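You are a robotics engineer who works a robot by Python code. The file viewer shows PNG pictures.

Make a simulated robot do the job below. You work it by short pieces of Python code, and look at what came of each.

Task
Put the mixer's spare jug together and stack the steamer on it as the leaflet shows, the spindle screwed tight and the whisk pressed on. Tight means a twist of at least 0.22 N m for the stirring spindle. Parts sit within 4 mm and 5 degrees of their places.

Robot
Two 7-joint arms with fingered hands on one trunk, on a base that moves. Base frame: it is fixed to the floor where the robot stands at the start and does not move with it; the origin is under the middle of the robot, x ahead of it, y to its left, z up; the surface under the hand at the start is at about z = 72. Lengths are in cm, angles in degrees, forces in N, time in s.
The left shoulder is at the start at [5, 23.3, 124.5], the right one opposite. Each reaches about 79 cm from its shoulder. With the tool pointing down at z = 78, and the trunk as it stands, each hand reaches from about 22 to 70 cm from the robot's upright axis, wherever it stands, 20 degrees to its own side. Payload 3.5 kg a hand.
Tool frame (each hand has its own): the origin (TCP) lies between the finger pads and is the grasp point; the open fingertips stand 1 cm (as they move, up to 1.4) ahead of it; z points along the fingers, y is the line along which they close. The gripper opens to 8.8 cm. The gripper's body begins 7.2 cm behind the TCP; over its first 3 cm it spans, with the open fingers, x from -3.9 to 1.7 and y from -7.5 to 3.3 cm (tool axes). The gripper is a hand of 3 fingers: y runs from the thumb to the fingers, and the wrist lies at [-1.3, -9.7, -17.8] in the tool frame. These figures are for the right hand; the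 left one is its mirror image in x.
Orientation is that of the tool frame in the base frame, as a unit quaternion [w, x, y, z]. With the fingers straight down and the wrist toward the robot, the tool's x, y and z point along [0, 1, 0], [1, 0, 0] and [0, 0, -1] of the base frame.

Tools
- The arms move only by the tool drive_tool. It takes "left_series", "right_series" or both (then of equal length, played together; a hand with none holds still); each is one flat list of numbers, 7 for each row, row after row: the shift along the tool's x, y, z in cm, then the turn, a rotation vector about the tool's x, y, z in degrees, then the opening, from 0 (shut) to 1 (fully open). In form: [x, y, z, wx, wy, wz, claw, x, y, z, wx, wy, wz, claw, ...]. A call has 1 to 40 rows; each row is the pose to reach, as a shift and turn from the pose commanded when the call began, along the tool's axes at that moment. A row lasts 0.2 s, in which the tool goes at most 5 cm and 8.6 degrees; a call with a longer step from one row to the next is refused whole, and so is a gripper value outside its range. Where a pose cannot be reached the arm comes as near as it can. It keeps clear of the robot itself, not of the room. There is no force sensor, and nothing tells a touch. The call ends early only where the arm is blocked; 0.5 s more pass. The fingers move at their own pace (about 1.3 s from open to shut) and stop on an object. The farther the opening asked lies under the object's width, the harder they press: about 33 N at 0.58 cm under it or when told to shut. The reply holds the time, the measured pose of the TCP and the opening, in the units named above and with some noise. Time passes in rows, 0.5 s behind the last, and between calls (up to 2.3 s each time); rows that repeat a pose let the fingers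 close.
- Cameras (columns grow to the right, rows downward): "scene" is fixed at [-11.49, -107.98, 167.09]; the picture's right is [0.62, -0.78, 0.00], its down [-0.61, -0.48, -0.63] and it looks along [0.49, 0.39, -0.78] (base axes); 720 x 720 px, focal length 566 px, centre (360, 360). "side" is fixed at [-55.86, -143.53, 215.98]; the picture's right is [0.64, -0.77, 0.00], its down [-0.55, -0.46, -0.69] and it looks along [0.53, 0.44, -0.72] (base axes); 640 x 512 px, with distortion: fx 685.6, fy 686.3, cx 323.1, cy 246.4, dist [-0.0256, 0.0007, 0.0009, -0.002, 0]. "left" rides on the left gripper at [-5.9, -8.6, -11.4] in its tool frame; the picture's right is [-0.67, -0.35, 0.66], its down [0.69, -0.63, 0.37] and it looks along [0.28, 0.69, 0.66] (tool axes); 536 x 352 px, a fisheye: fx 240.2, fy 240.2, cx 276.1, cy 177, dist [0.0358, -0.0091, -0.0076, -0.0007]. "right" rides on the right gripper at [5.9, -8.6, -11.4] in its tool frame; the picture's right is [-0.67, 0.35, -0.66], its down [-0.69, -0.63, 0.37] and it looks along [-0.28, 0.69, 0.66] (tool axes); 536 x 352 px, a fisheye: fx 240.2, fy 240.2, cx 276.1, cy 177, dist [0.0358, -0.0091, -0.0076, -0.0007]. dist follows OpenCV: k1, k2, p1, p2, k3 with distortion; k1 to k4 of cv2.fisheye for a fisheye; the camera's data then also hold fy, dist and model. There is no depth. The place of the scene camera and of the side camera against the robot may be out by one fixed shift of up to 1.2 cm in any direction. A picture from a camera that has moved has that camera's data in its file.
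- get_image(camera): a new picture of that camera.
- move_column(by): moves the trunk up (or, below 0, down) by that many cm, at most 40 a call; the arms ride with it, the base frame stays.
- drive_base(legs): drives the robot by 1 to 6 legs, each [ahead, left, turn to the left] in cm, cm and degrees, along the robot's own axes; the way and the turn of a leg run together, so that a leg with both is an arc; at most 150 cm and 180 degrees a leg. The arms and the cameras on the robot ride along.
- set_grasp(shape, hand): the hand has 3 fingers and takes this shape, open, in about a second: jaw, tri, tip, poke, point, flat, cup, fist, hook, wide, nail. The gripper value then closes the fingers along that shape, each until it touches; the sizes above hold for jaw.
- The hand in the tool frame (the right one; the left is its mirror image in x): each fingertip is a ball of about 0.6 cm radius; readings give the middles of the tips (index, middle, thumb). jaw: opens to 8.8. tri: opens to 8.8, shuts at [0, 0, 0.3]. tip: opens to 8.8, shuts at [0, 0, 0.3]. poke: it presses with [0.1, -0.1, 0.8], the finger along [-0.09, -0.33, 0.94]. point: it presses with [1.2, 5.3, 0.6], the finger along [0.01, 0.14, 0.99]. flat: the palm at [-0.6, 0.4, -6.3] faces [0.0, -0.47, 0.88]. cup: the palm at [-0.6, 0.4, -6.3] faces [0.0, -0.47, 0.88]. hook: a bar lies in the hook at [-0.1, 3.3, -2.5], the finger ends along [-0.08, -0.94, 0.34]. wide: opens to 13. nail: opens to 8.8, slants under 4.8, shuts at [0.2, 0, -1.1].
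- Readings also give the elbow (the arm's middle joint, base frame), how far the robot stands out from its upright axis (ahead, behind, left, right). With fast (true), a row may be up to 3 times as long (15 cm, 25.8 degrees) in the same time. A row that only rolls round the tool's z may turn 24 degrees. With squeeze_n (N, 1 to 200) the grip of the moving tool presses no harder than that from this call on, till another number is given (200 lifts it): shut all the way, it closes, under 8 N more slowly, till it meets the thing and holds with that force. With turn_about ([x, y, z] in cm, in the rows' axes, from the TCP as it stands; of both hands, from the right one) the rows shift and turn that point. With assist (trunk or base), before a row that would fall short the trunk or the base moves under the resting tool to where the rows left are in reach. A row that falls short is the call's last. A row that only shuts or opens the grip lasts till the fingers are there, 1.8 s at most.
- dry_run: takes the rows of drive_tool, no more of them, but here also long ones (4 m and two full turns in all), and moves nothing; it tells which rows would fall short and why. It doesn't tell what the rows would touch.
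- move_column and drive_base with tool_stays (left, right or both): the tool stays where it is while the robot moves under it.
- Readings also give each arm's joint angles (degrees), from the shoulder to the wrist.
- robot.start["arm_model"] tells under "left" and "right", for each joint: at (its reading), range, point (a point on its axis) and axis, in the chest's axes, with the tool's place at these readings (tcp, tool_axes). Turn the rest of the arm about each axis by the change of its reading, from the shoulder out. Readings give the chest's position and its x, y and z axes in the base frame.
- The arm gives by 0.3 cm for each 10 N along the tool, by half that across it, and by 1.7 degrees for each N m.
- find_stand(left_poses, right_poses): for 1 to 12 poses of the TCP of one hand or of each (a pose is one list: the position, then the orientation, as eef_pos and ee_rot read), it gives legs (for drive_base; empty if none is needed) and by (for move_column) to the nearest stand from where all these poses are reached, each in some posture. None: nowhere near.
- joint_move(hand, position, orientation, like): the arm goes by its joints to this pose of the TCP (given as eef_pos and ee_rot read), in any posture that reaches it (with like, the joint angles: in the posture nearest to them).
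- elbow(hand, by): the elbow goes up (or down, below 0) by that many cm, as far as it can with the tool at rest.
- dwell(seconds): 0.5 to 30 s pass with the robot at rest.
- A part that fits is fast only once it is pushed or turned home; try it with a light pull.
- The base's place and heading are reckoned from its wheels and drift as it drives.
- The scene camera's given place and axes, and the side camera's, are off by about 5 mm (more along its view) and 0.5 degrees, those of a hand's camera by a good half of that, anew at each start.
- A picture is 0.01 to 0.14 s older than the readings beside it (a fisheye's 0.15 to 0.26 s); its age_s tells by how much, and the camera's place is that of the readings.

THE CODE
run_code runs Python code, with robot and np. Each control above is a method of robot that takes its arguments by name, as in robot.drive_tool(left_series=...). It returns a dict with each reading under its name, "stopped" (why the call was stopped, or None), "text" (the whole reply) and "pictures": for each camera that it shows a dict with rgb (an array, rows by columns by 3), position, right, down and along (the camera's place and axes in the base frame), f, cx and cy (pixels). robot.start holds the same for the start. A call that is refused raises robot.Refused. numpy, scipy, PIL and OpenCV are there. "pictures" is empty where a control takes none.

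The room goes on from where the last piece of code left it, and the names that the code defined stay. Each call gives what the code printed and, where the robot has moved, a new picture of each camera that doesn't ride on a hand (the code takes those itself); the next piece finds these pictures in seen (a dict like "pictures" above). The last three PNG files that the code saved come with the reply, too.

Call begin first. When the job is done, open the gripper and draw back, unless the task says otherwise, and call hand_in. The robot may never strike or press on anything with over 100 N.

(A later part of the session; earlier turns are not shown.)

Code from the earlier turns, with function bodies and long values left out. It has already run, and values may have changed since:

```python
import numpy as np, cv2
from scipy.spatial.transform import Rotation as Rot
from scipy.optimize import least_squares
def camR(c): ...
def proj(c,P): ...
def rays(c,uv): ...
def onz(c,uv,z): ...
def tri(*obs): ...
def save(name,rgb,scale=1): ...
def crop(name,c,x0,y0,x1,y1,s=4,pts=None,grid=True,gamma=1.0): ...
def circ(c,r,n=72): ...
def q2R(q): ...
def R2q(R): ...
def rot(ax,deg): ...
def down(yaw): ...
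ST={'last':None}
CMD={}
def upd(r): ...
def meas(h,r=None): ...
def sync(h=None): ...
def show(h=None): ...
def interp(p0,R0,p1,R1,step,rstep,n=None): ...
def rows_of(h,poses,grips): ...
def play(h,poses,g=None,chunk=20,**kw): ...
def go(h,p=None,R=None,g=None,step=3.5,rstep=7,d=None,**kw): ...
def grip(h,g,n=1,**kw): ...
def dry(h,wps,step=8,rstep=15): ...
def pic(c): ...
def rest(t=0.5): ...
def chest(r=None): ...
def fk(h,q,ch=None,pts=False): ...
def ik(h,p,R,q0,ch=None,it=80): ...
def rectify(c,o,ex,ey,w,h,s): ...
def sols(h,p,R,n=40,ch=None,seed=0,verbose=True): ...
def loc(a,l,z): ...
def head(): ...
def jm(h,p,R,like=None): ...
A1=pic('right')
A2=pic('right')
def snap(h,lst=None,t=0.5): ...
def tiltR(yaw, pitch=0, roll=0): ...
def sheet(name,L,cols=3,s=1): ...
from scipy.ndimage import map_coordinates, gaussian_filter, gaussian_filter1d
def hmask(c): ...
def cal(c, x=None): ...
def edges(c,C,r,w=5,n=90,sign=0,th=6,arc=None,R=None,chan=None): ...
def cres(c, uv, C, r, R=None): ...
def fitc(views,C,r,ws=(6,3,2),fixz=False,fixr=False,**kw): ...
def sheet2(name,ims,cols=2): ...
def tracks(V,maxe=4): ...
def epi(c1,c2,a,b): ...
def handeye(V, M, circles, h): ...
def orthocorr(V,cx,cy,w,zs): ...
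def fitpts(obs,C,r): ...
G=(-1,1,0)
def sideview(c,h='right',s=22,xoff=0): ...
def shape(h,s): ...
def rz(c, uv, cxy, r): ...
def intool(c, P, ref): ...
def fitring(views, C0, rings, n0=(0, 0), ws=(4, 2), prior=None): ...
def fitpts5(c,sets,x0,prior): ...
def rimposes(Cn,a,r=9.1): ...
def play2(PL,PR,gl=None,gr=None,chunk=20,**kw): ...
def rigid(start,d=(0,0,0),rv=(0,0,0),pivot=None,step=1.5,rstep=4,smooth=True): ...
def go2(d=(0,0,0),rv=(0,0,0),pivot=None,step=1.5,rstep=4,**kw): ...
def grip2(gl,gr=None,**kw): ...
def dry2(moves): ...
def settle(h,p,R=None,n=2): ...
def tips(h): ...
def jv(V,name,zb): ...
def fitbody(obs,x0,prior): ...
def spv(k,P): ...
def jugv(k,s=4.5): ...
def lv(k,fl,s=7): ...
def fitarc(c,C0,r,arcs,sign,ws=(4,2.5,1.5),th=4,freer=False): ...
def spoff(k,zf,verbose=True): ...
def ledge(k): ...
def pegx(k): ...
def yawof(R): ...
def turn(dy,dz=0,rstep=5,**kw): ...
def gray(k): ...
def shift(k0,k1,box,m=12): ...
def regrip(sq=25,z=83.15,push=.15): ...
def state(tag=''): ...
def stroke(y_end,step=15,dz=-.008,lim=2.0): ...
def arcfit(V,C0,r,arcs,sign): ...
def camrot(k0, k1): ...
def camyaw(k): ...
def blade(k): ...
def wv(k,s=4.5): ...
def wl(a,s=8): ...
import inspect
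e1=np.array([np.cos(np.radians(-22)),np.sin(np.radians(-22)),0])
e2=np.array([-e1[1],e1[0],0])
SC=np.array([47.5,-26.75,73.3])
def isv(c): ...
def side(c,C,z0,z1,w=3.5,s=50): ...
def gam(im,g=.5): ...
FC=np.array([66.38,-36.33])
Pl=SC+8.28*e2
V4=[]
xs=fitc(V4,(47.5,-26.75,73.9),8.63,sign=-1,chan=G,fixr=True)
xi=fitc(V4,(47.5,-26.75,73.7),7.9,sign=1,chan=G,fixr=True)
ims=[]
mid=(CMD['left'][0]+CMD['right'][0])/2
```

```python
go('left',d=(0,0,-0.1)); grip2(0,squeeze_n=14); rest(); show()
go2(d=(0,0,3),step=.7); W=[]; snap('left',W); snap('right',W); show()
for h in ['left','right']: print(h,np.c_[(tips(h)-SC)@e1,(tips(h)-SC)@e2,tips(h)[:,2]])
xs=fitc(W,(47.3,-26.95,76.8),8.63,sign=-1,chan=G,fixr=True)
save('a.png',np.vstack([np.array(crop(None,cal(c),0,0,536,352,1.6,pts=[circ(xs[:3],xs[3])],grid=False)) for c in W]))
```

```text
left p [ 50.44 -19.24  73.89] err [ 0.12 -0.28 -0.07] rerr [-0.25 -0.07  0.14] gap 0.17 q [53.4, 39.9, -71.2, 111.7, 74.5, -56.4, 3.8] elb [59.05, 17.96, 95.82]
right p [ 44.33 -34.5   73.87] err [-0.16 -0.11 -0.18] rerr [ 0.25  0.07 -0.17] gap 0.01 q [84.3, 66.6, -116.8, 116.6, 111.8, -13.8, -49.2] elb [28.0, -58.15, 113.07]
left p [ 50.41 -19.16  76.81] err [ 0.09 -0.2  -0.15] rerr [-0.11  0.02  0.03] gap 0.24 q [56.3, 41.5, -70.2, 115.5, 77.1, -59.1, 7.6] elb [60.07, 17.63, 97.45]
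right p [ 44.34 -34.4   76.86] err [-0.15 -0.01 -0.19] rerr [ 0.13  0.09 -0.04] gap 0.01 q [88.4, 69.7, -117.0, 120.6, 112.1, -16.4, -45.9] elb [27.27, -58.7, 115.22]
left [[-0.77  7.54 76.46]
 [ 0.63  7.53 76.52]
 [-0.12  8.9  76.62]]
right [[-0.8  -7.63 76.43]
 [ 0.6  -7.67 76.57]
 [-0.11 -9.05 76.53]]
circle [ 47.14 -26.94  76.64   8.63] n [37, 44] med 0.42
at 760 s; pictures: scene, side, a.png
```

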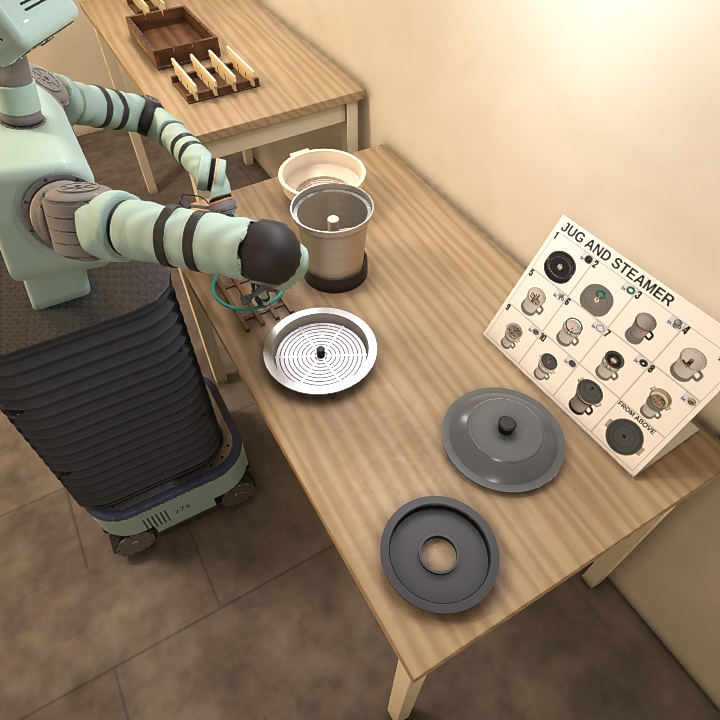

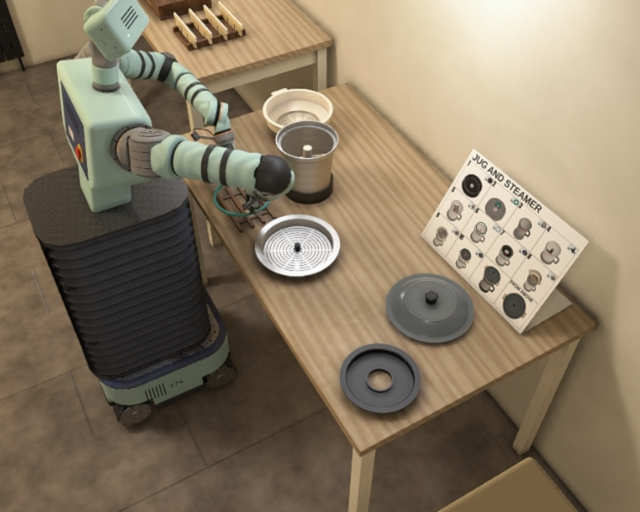

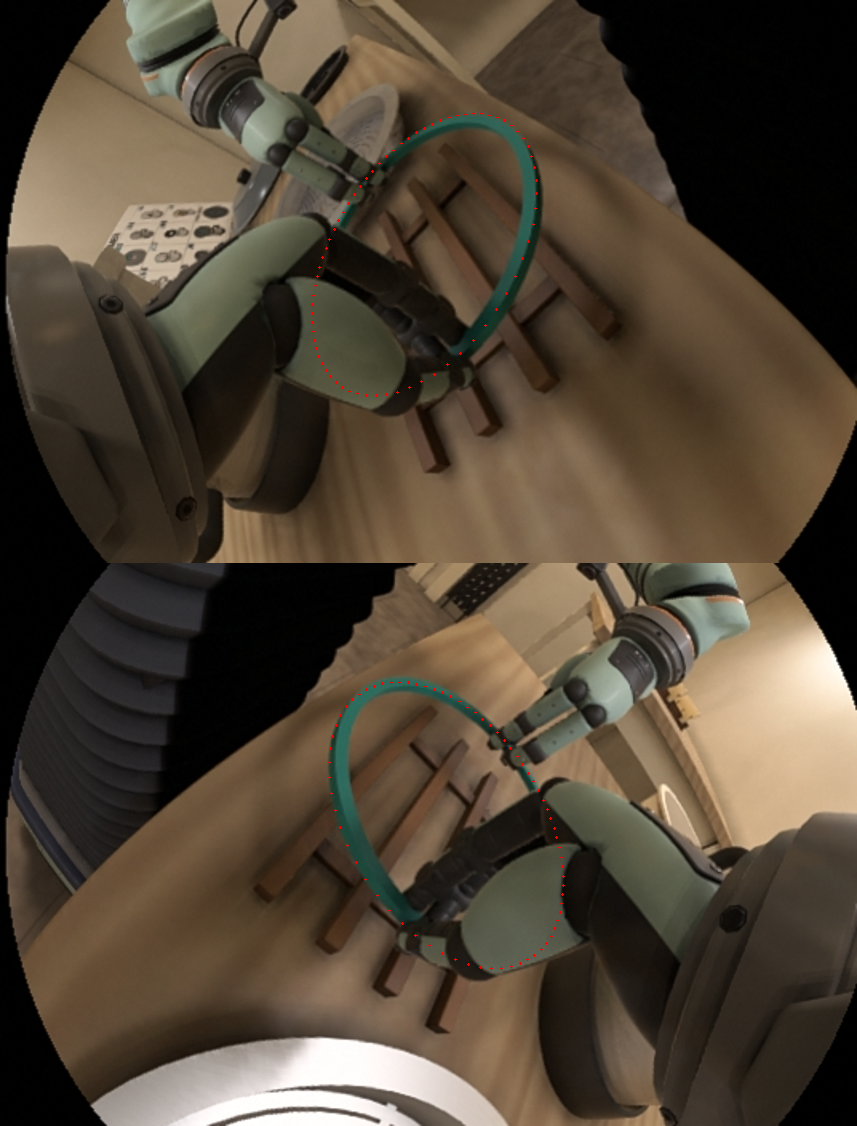

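```python
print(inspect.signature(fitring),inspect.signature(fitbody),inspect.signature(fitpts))
save('a.png',np.hstack([np.array(crop(None,cal(W[0]),240,180,330,270,7,pts=[tips('left')],gamma=.6)),np.array(crop(None,cal(W[1]),215,180,305,270,7,pts=[tips('right')],gamma=.6))]))
save('b.png',np.hstack([np.array(crop(None,cal(W[0]),195,80,265,150,9,pts=[tips('right')],gamma=.6)),np.array(crop(None,cal(W[1]),285,80,355,150,9,pts=[tips('left')],gamma=.6))]))
```

```text
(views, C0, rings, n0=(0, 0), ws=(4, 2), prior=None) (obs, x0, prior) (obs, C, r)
at 760 s; pictures: a.png, b.png
```

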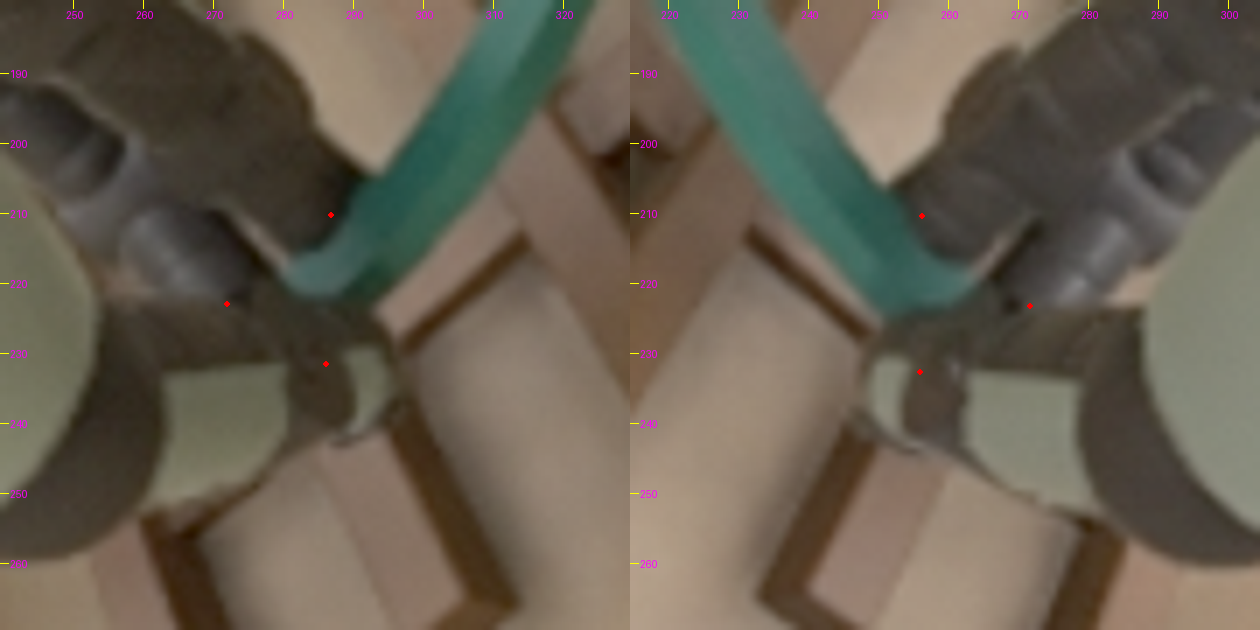

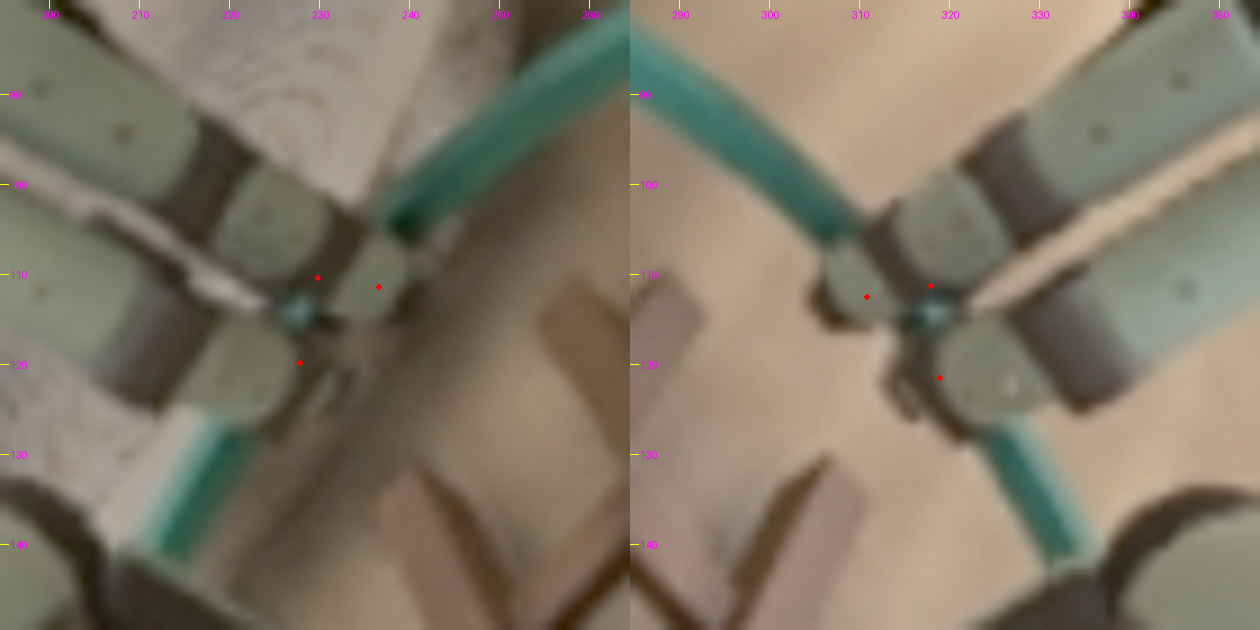

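```python
go2(d=(0,0,19),step=2)
mid=(CMD['left'][0]+CMD['right'][0])/2; off=xs[:2]-mid[:2]; print(off)
go2(d=(FC[0]-off[0]-mid[0],FC[1]-off[1]-mid[1],0),step=2); go2(d=(0,0,-2),step=1)
W=[]; snap('left',W); snap('right',W); show()
zc=CMD['right'][0][2]-0.4
xs=fitc(W,(*FC,zc),8.63,sign=-1,chan=G,fixr=True); xj=fitc(W,(*FC,91.35),9.25,sign=-1,fixr=True,ws=(3,2))
save('a.png',np.vstack([np.array(crop(None,cal(c),0,0,536,352,1.8,pts=[circ(xs[:3],xs[3]),circ(xj[:3],xj[3])],grid=False)) for c in W]))
```

```text
[-0.26 -0.26]
left p [ 69.65 -28.53  93.77] err [ 0.09 -0.18 -0.19] rerr [-0.11  0.02  0.03] gap 0.14 q [83.7, 32.3, -56.6, 71.0, 121.7, -80.4, -16.8] elb [64.03, 6.96, 108.44]
right p [ 63.52 -43.91  93.97] err [-0.21 -0.13 -0.08] rerr [-0.13 -0.09 -0.17] gap 0.0 q [86.3, 60.3, -73.6, 76.8, 148.1, -78.2, -42.1] elb [32.07, -56.38, 114.1]
circle [ 66.22 -36.37  93.9    8.63] n [36, 45] med 0.49
circle [ 66.42 -36.49  91.4    9.25] n [21, 24] med 0.12
at 767 s; pictures: scene, side, a.png
```

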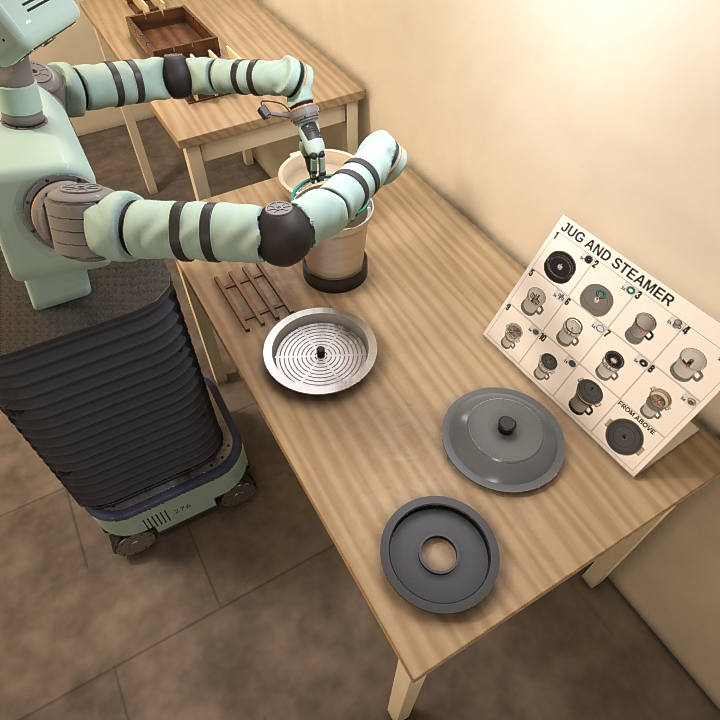

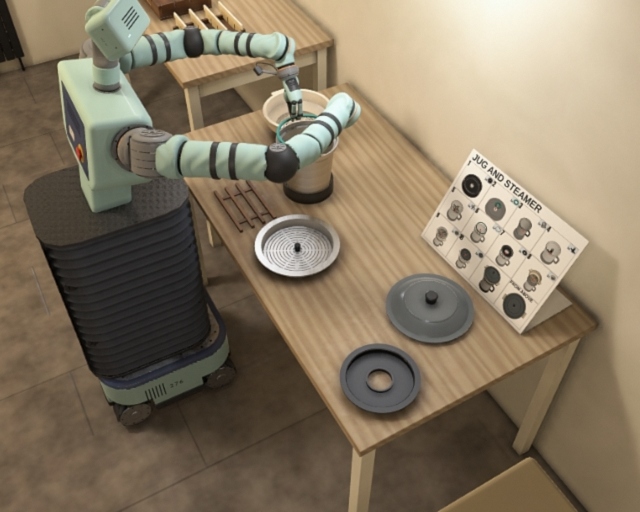

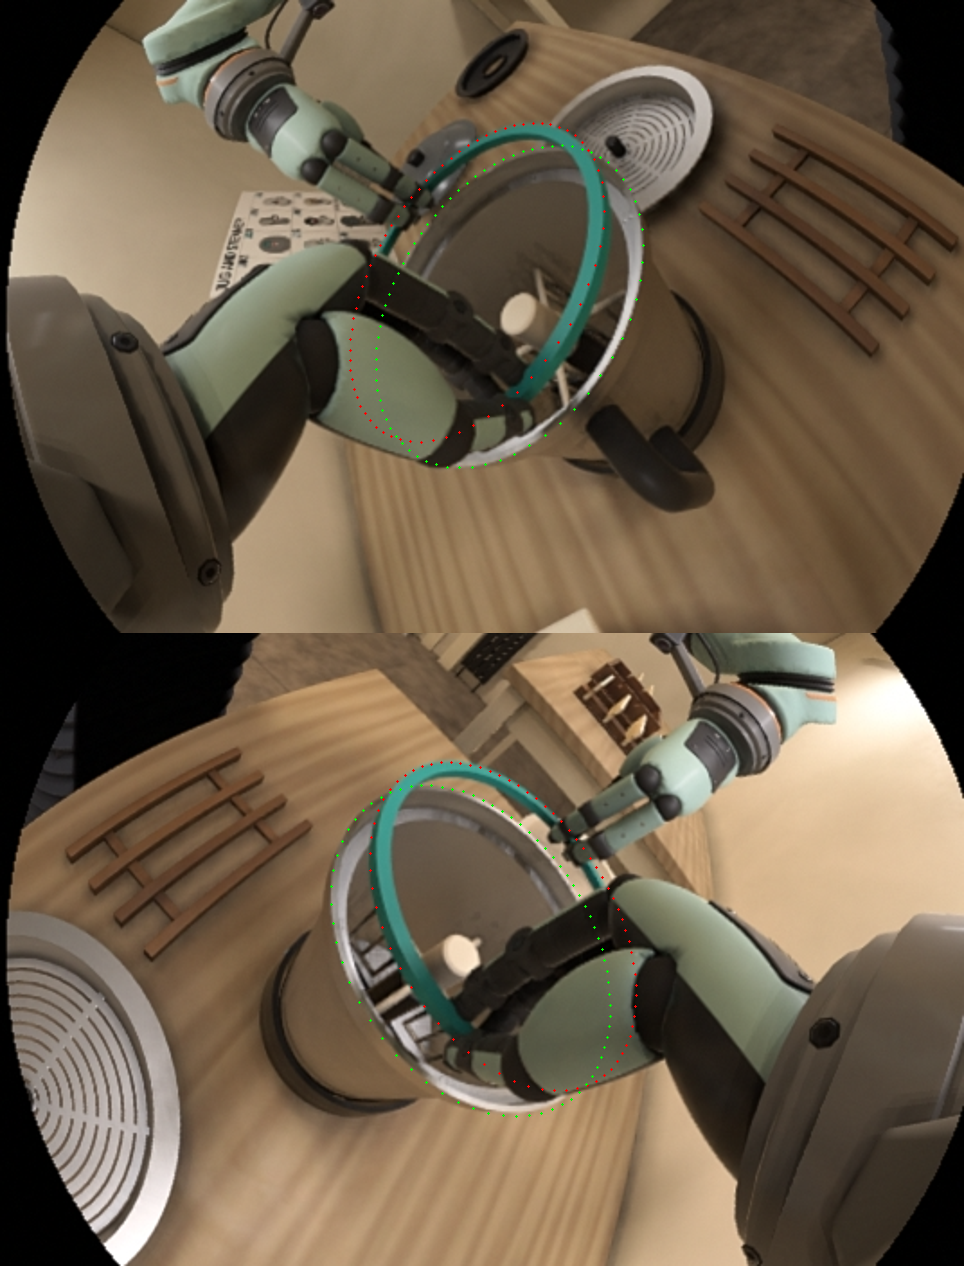

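```python
go2(d=(0.0,-0.08,-1.3),step=.5)
def ringmid(W,C,r=8.27,w=13):
    # centre line of the green band
    x=np.r_[C,0,0].astype(float); VV=[cal(c) for c in W]
    for it in range(3):
        R=Rot.from_rotvec(np.radians([x[3],x[4],0])).as_matrix(); E=[]
        for c in VV:
            a=np.linspace(0,2*np.pi,120,endpoint=False); f=lambda a:x[:3]+(r*np.stack([np.cos(a),np.sin(a),0*a],1))@R.T
            uv=proj(c,f(a)); t=proj(c,f(a+.01))-uv; n=np.stack([t[:,1],-t[:,0]],1); n/=np.linalg.norm(n,axis=1,keepdims=True)
            im=c['rgb'].astype(float); g=(im[:,:,1]-im[:,:,0])/(im[:,:,1]+im[:,:,0]+10); s=np.arange(-w,w+.01,.25); out=[]; m=hmask(c)
            for p,k in zip(uv,n):
                q=p+s[:,None]*k
                if q.min()<0 or q[:,0].max()>535 or q[:,1].max()>351 or not m[q[:,1].astype(int),q[:,0].astype(int)].all(): continue
                v=map_coordinates(g,[q[:,1],q[:,0]],order=1)>0.08
                if v.sum()<10 or v[0] or v[-1] or np.abs(np.diff(v.astype(int))).sum()!=2: continue
                out.append(p+s[v].mean()*k)
            E.append(np.array(out).reshape(-1,2))
        fn=lambda y:np.concatenate([cres(c,e,y[:3],r,Rot.from_rotvec(np.radians([y[3],y[4],0])).as_matrix()) for c,e in zip(VV,E) if len(e)]+[y[3:]*0.3])
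        s_=least_squares(fn,x,loss='cauchy',f_scale=.5); x=s_.x
    print('ring',x.round(2),[len(e) for e in E],np.median(np.abs(s_.fun)).round(2)); return x
W=[]; snap('left',W); snap('right',W); show(); print(tips('left'),tips('right'))
xr=ringmid(W,(*FC,92.4)); xj=fitc(W,(*FC,91.35),9.25,sign=-1,fixr=True,fixz=True,ws=(3,2))
for c in W: fitc([c],(*FC,91.35),9.25,sign=-1,fixr=True,fixz=True,ws=(3,2))
save('a.png',np.hstack([np.array(crop(None,cal(W[0]),180,40,400,290,3.6,pts=[circ(xr[:3],8.27),circ(xj[:3],xj[3])],grid=False)),np.array(crop(None,cal(W[1]),150,40,370,290,3.6,pts=[circ(xr[:3],8.27),circ(xj[:3],xj[3])],grid=False))]))
```

```text
left p [ 69.64 -28.75  92.46] err [ 0.08 -0.32 -0.2 ] rerr [-0.11  0.02  0.03] gap 0.15 q [82.7, 31.4, -56.7, 70.2, 120.5, -79.5, -17.9] elb [63.57, 7.1, 107.85]
right p [ 63.66 -43.93  92.66] err [-0.07 -0.07 -0.09] rerr [-0.11  0.02 -0.04] gap 0.02 q [85.0, 59.5, -73.5, 76.0, 147.3, -77.5, -43.3] elb [32.07, -55.98, 113.43]
[[ 68.72 -28.9   92.06]
 [ 70.16 -29.65  92.08]
 [ 69.86 -27.99  92.2 ]] [[ 63.18 -43.17  92.16]
 [ 64.45 -43.65  92.37]
 [ 63.35 -44.64  92.43]]
ring [ 66.38 -36.38  92.37  -0.31   0.21] [61, 61] 0.23
circle [ 66.37 -36.48  91.35   9.25] n [20, 31] med 0.28
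circle [ 66.2  -36.25  91.35   9.25] n [23] med 0.74
circle [ 66.37 -36.48  91.35   9.25] n [31] med 0.16
at 769 s; pictures: scene, side, a.png
```

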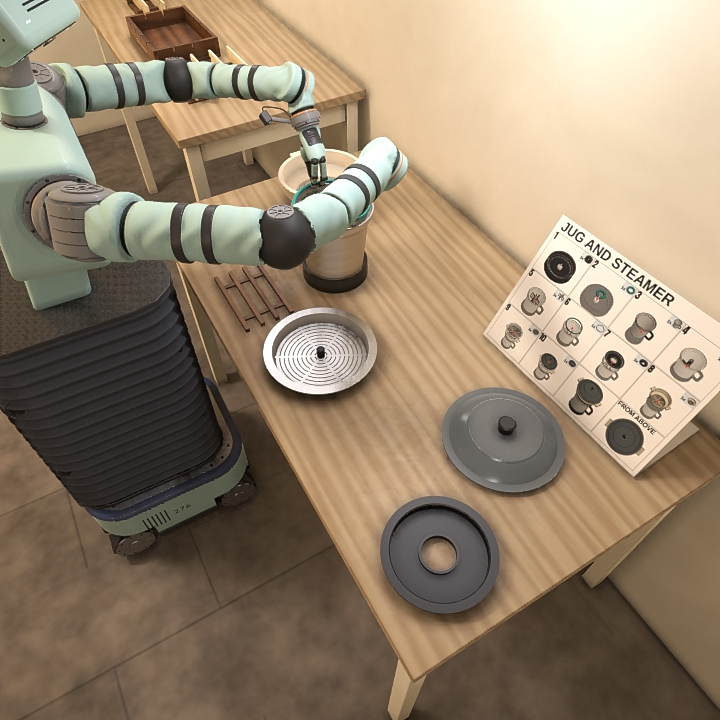

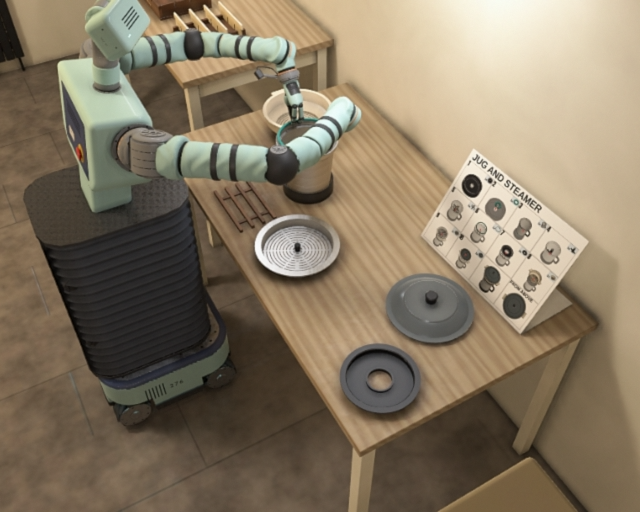

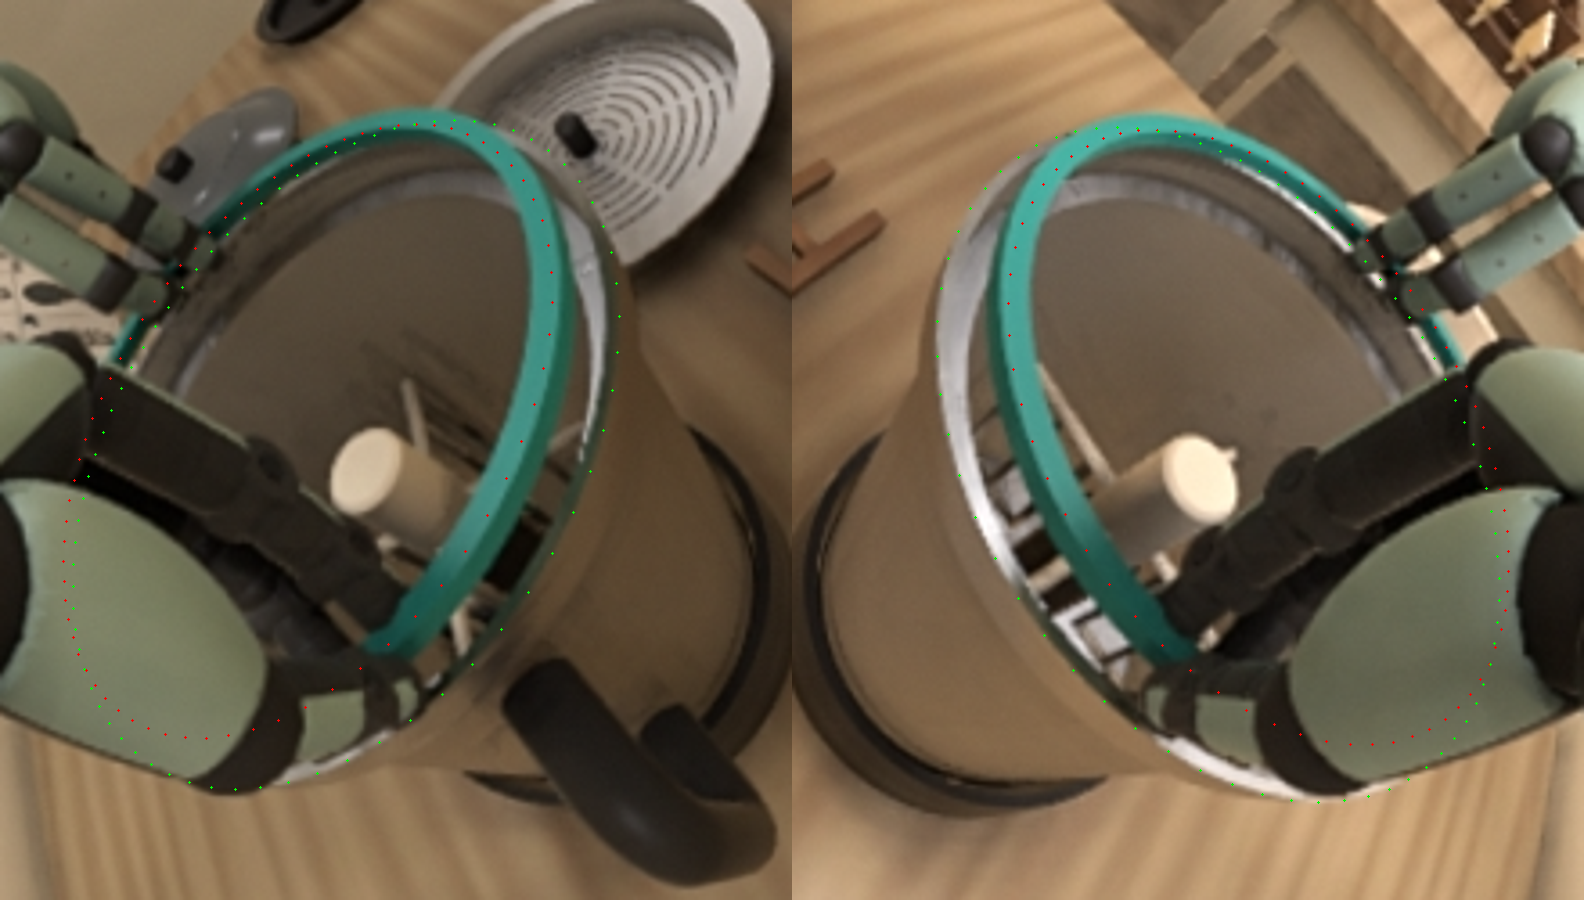

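```python
go2(d=(0.0,0,-0.15),step=.5); grip('left',.22); rest(1.5)
W=[]; snap('left',W); snap('right',W); show()
save('a.png',np.hstack([np.array(crop(None,cal(W[0]),180,40,400,290,3.2,grid=False)),np.array(crop(None,cal(W[1]),150,40,370,290,3.2,grid=False))]))
```

```text
left p [ 69.74 -28.67  92.32] err [ 0.18 -0.24 -0.19] rerr [-0.11  0.02  0.03] gap 1.93 q [82.5, 31.5, -56.7, 70.3, 120.4, -79.5, -18.0] elb [63.42, 7.08, 107.53]
right p [ 63.53 -44.09  92.43] err [-0.2  -0.23 -0.17] rerr [-0.22  0.04 -0.04] gap 0.01 q [84.7, 59.7, -73.4, 76.3, 147.1, -77.3, -43.4] elb [31.99, -56.09, 113.32]
at 774 s; pictures: scene, side, a.png
```

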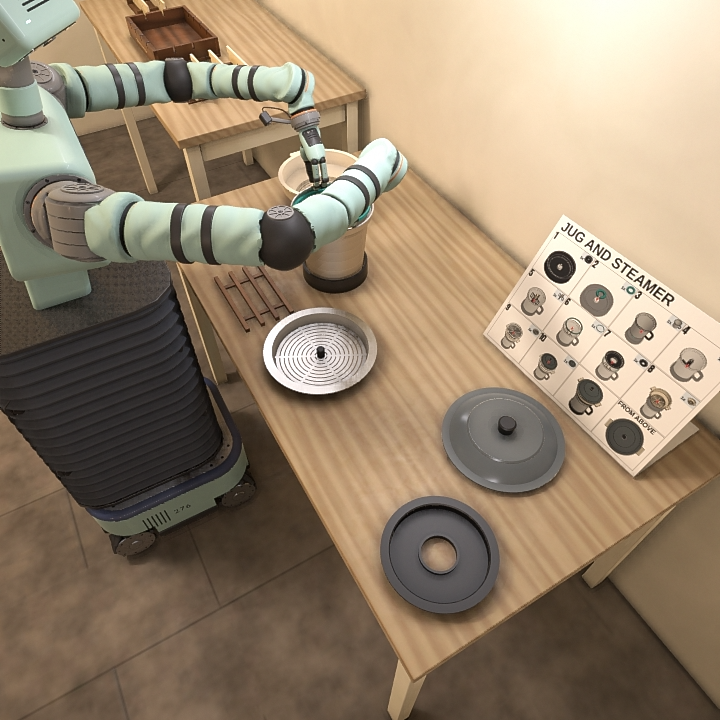

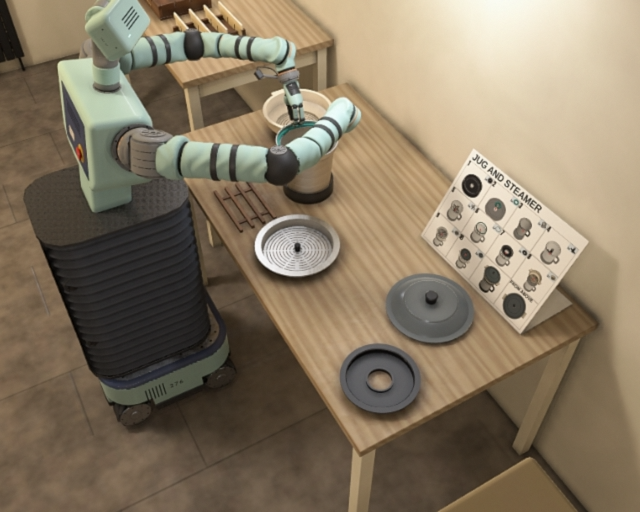

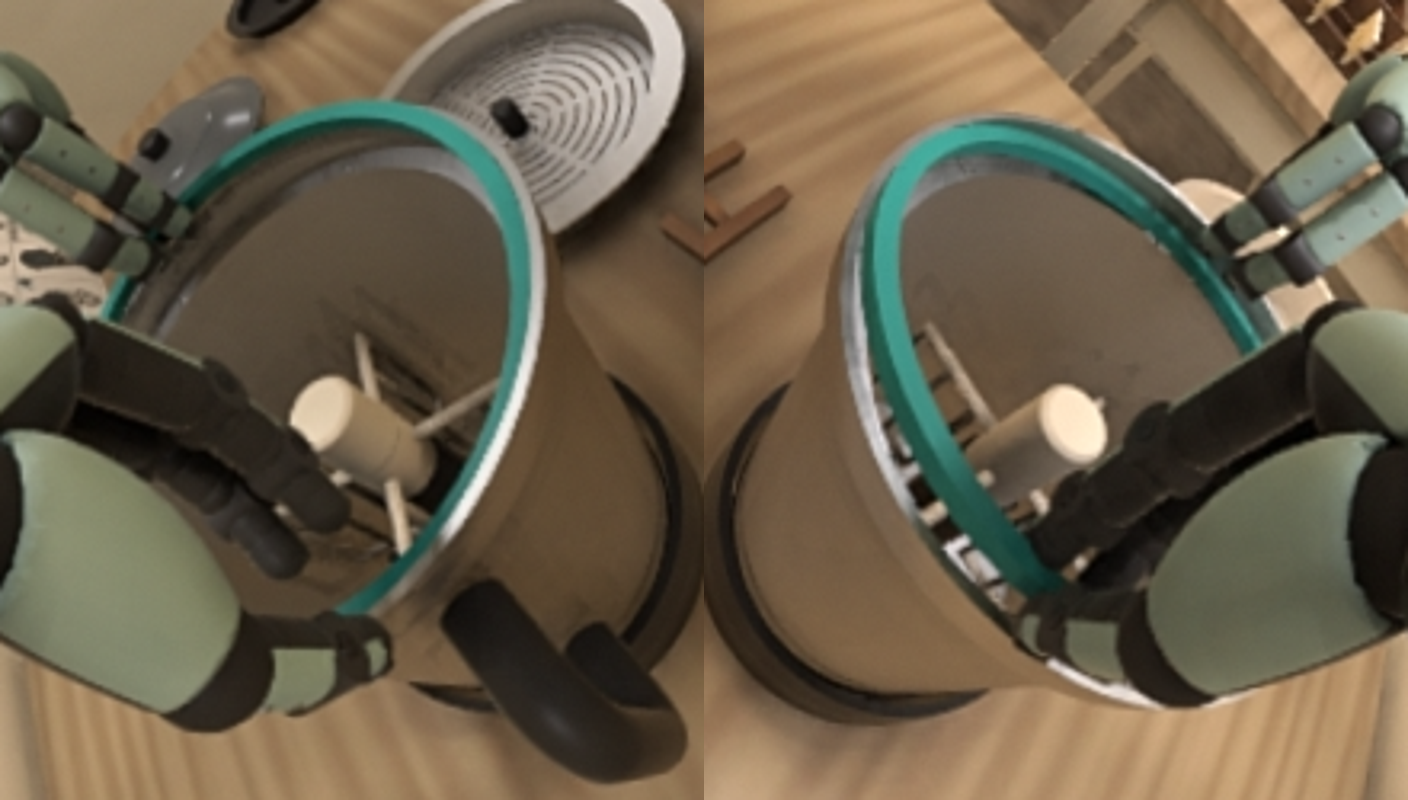

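```python
go('right',d=0.1*e2); grip('right',.22); rest(1.0); go2(d=(0,0,5),step=1.5)
W=[]; snap('left',W); snap('right',W); show()
xr=ringmid(W,(*FC,90.2)); xj=fitc(W,(*FC,91.35),9.25,sign=-1,fixr=True,ws=(3,2))
save('a.png',np.hstack([np.array(crop(None,cal(W[0]),200,60,440,300,3.2,grid=False)),np.array(crop(None,cal(W[1]),110,60,350,300,3.2,grid=False))]))
```

```text
left p [ 69.81 -28.64  97.52] err [ 0.25 -0.21  0.01] rerr [-0.11  0.02  0.03] gap 1.93 q [87.3, 33.1, -55.5, 70.7, 124.9, -84.0, -13.9] elb [63.96, 6.75, 110.39]
right p [ 63.46 -43.74  97.45] err [-0.31  0.03 -0.15] rerr [-0.25 -0.07 -0.17] gap 1.69 q [89.3, 61.2, -72.2, 76.9, 150.1, -82.4, -38.2] elb [32.19, -56.32, 115.85]
ring [ 66.15 -36.4   90.45   0.82   0.52] [72, 70] 0.42
circle [ 66.32 -36.43  91.33   9.25] n [36, 50] med 0.1
at 779 s; pictures: scene, side, a.png
```

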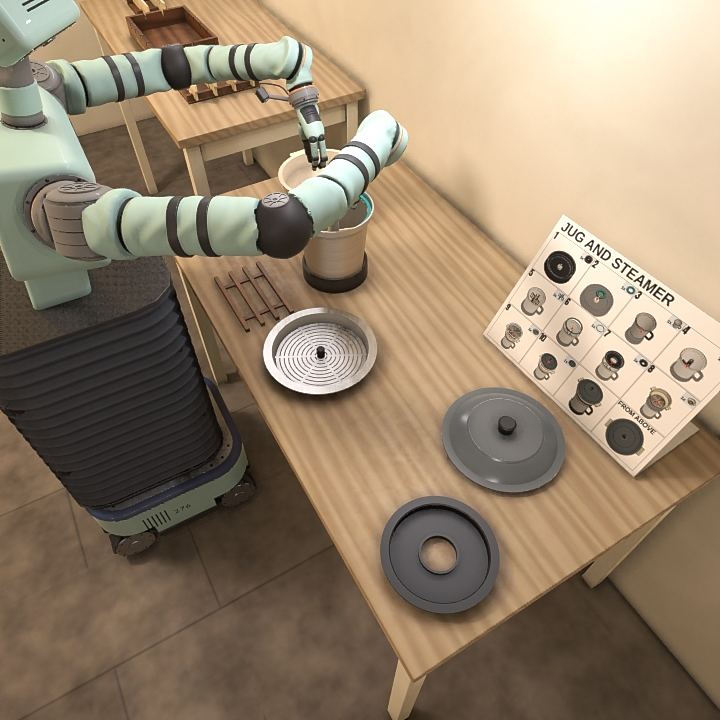

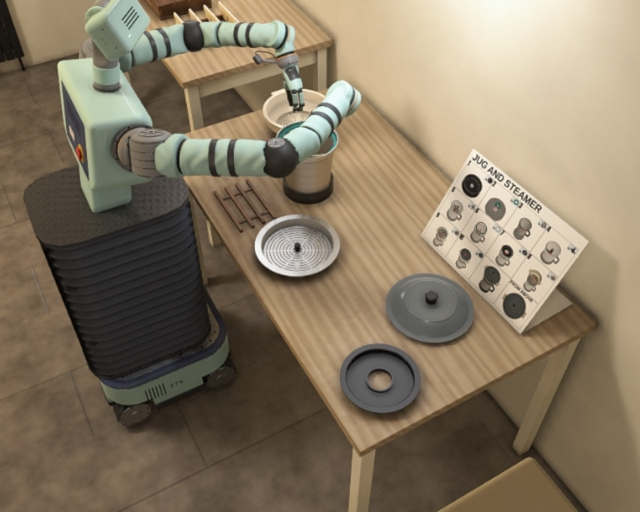

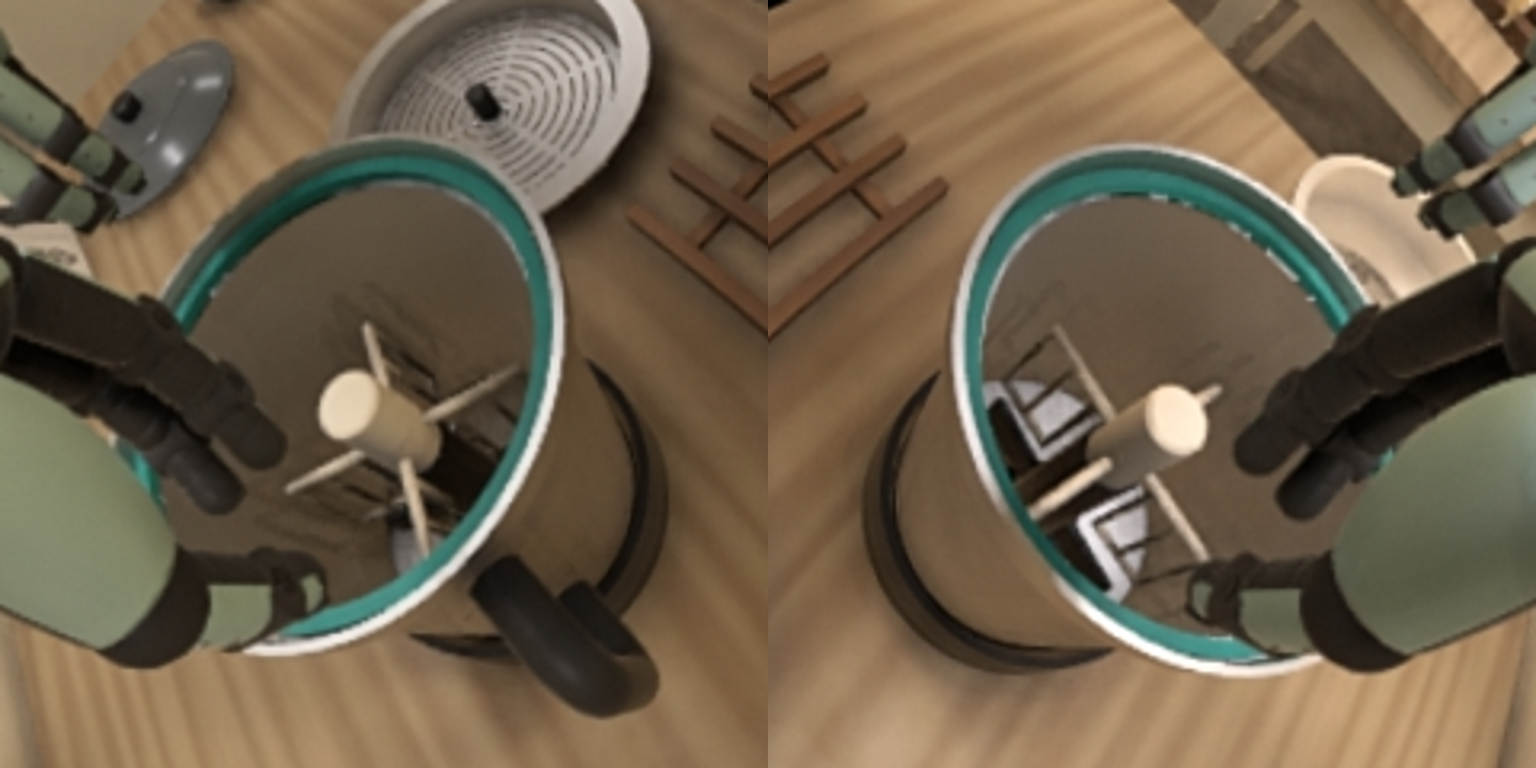

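```python
FC=np.array([66.34,-36.42])
print(ST['last']['left_fingertips'],ST['last']['right_fingertips'])
for h,sg in [('left',1),('right',-1)]:
    t=tips(h)[:2].mean(0); want=np.r_[FC,0]+sg*8.05*e2; d=want-t; d[2]=92.3-t[2]; go(h,d=d,step=2)
rest()
for h in ['left','right']: t=tips(h); print(h,np.hypot(*(t[:,:2]-FC).T),t[:,2])
for dz in [-.6,-.3,-.25,-.25,-.25]:
    go2(d=(0,0,dz)); rest(); print([(round(CMD[h][0][2],2),(meas(h)[0]-CMD[h][0])[2].round(2),tips(h)[:,2].round(2).tolist()) for h in ['left','right']])
W=[]; snap('left',W); snap('right',W)
save('a.png',np.hstack([np.array(crop(None,cal(W[0]),180,40,400,290,3.2,grid=False)),np.array(crop(None,cal(W[1]),150,40,370,290,3.2,grid=False))]))
go2(d=(0,0,6),step=1.5)
```

```text
[[-0.65, 1.64, 0.33], [0.7, 1.56, 0.29], [0.01, -1.56, 0.13]] [[0.66, 1.6, 0.4], [-0.75, 1.58, 0.38], [0.01, -1.74, 0.32]]
left [ 7.98  8.03 11.14] [92.16 92.21 92.33]
right [ 8.27  8.32 11.6 ] [92.32 92.34 92.4 ]
[(np.float64(91.98), np.float64(-0.23), [91.43, 91.48, 91.6]), (np.float64(92.23), np.float64(-0.04), [91.79, 91.81, 91.87])]
[(np.float64(91.68), np.float64(-0.2), [91.16, 91.21, 91.33]), (np.float64(91.93), np.float64(-0.16), [91.37, 91.39, 91.45])]
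[(np.float64(91.43), np.float64(-0.19), [90.92, 90.97, 91.09]), (np.float64(91.68), np.float64(0.02), [91.3, 91.32, 91.38])]
[(np.float64(91.18), np.float64(0.08), [90.95, 90.99, 90.95]), (np.float64(91.43), np.float64(0.05), [91.08, 91.1, 91.16])]
[(np.float64(90.93), np.float64(0.31), [90.93, 90.92, 90.92]), (np.float64(91.18), np.float64(0.09), [91.04, 91.03, 90.95])]
at 790 s; pictures: scene, side, a.png
```

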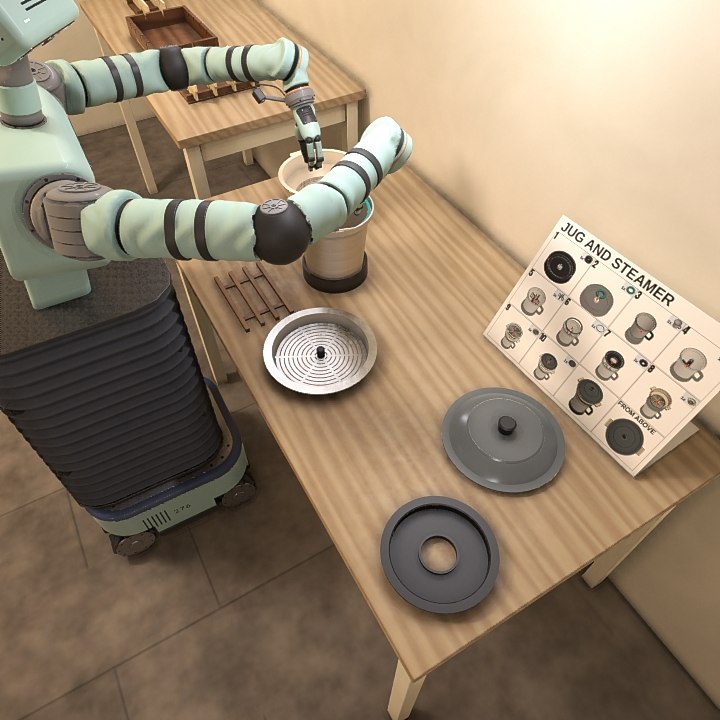

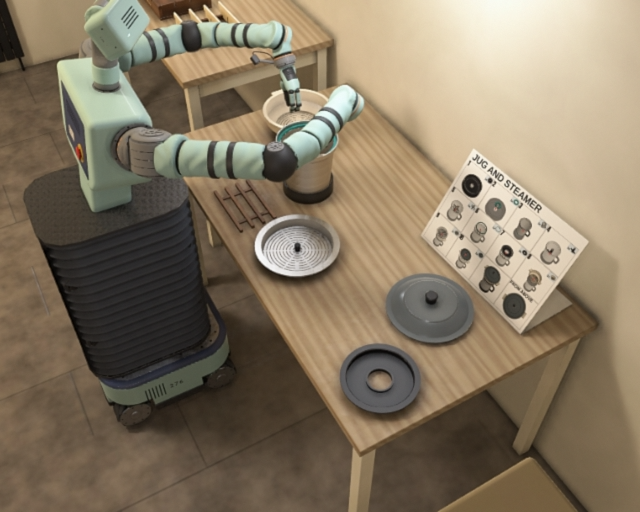

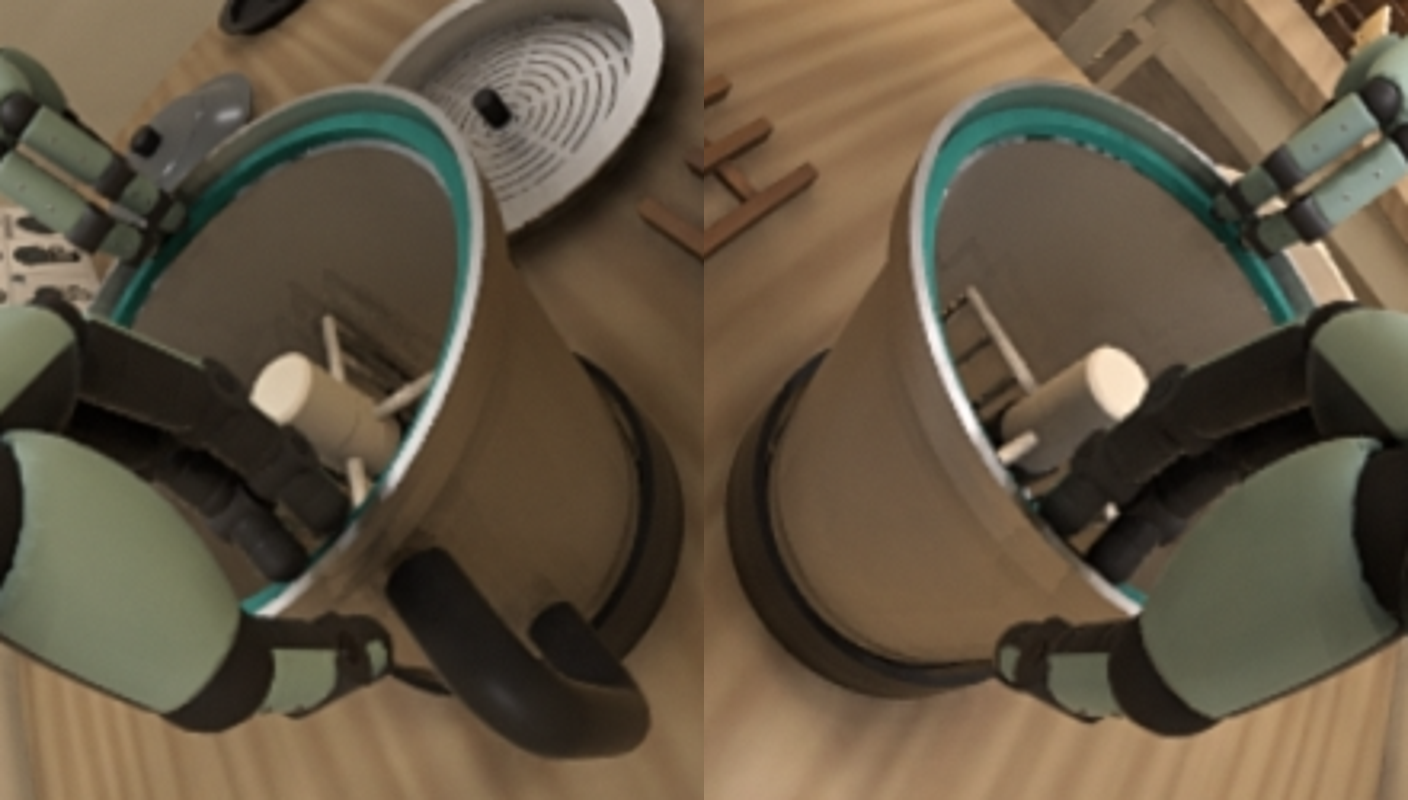

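```python
save('a.png',np.vstack([A1['rgb'],A2['rgb']]),2.4)
print(ST['last']['text'][-1500:])
```

```text
clock: 789.8
left_eef_pos: [69.82, -27.51, 97.01]
left_ee_rot: [0.005, 0.982, -0.188, 0.0]
left_finger_gap: 2.01
left_shape: tri
left_fingertips: [[-0.65, 1.64, 0.33], [0.64, 1.63, 0.32], [-0.03, -1.63, 0.29]]
left_joint angles: [85.2, 34.7, -54.7, 73.2, 124.1, -84.1, -13.8]
left_elbow: [64.11, 8.09, 109.77]
right_eef_pos: [62.65, -45.37, 97.21]
right_ee_rot: [-0.001, 0.192, 0.981, 0.0]
right_finger_gap: 1.68
right_shape: tri
right_fingertips: [[0.7, 1.62, 0.35], [-0.7, 1.61, 0.41], [0.01, -1.74, 0.32]]
right_joint angles: [87.3, 62.7, -70.8, 76.7, 150.6, -83.8, -39.5]
right_elbow: [31.07, -56.84, 115.4]
left joints allow a turn about the tool's z of: [50.0, -160.0]
right joints allow a turn about the tool's z of: [190.0, -30.0]
trunk travel left (down, up): [-20.4, 25.0]
robot x, y, heading: [18.11, -5.7, -22.8]
stands out: [63.8, 25.5, 37.6, 49.0]
chest position: [20.27, -6.58, 112.67]
chest axes: [[0.9096, -0.3797, -0.1688], [0.3854, 0.9228, 0.0008], [0.1555, -0.0657, 0.9856]]
at 790 s; pictures: a.png
```

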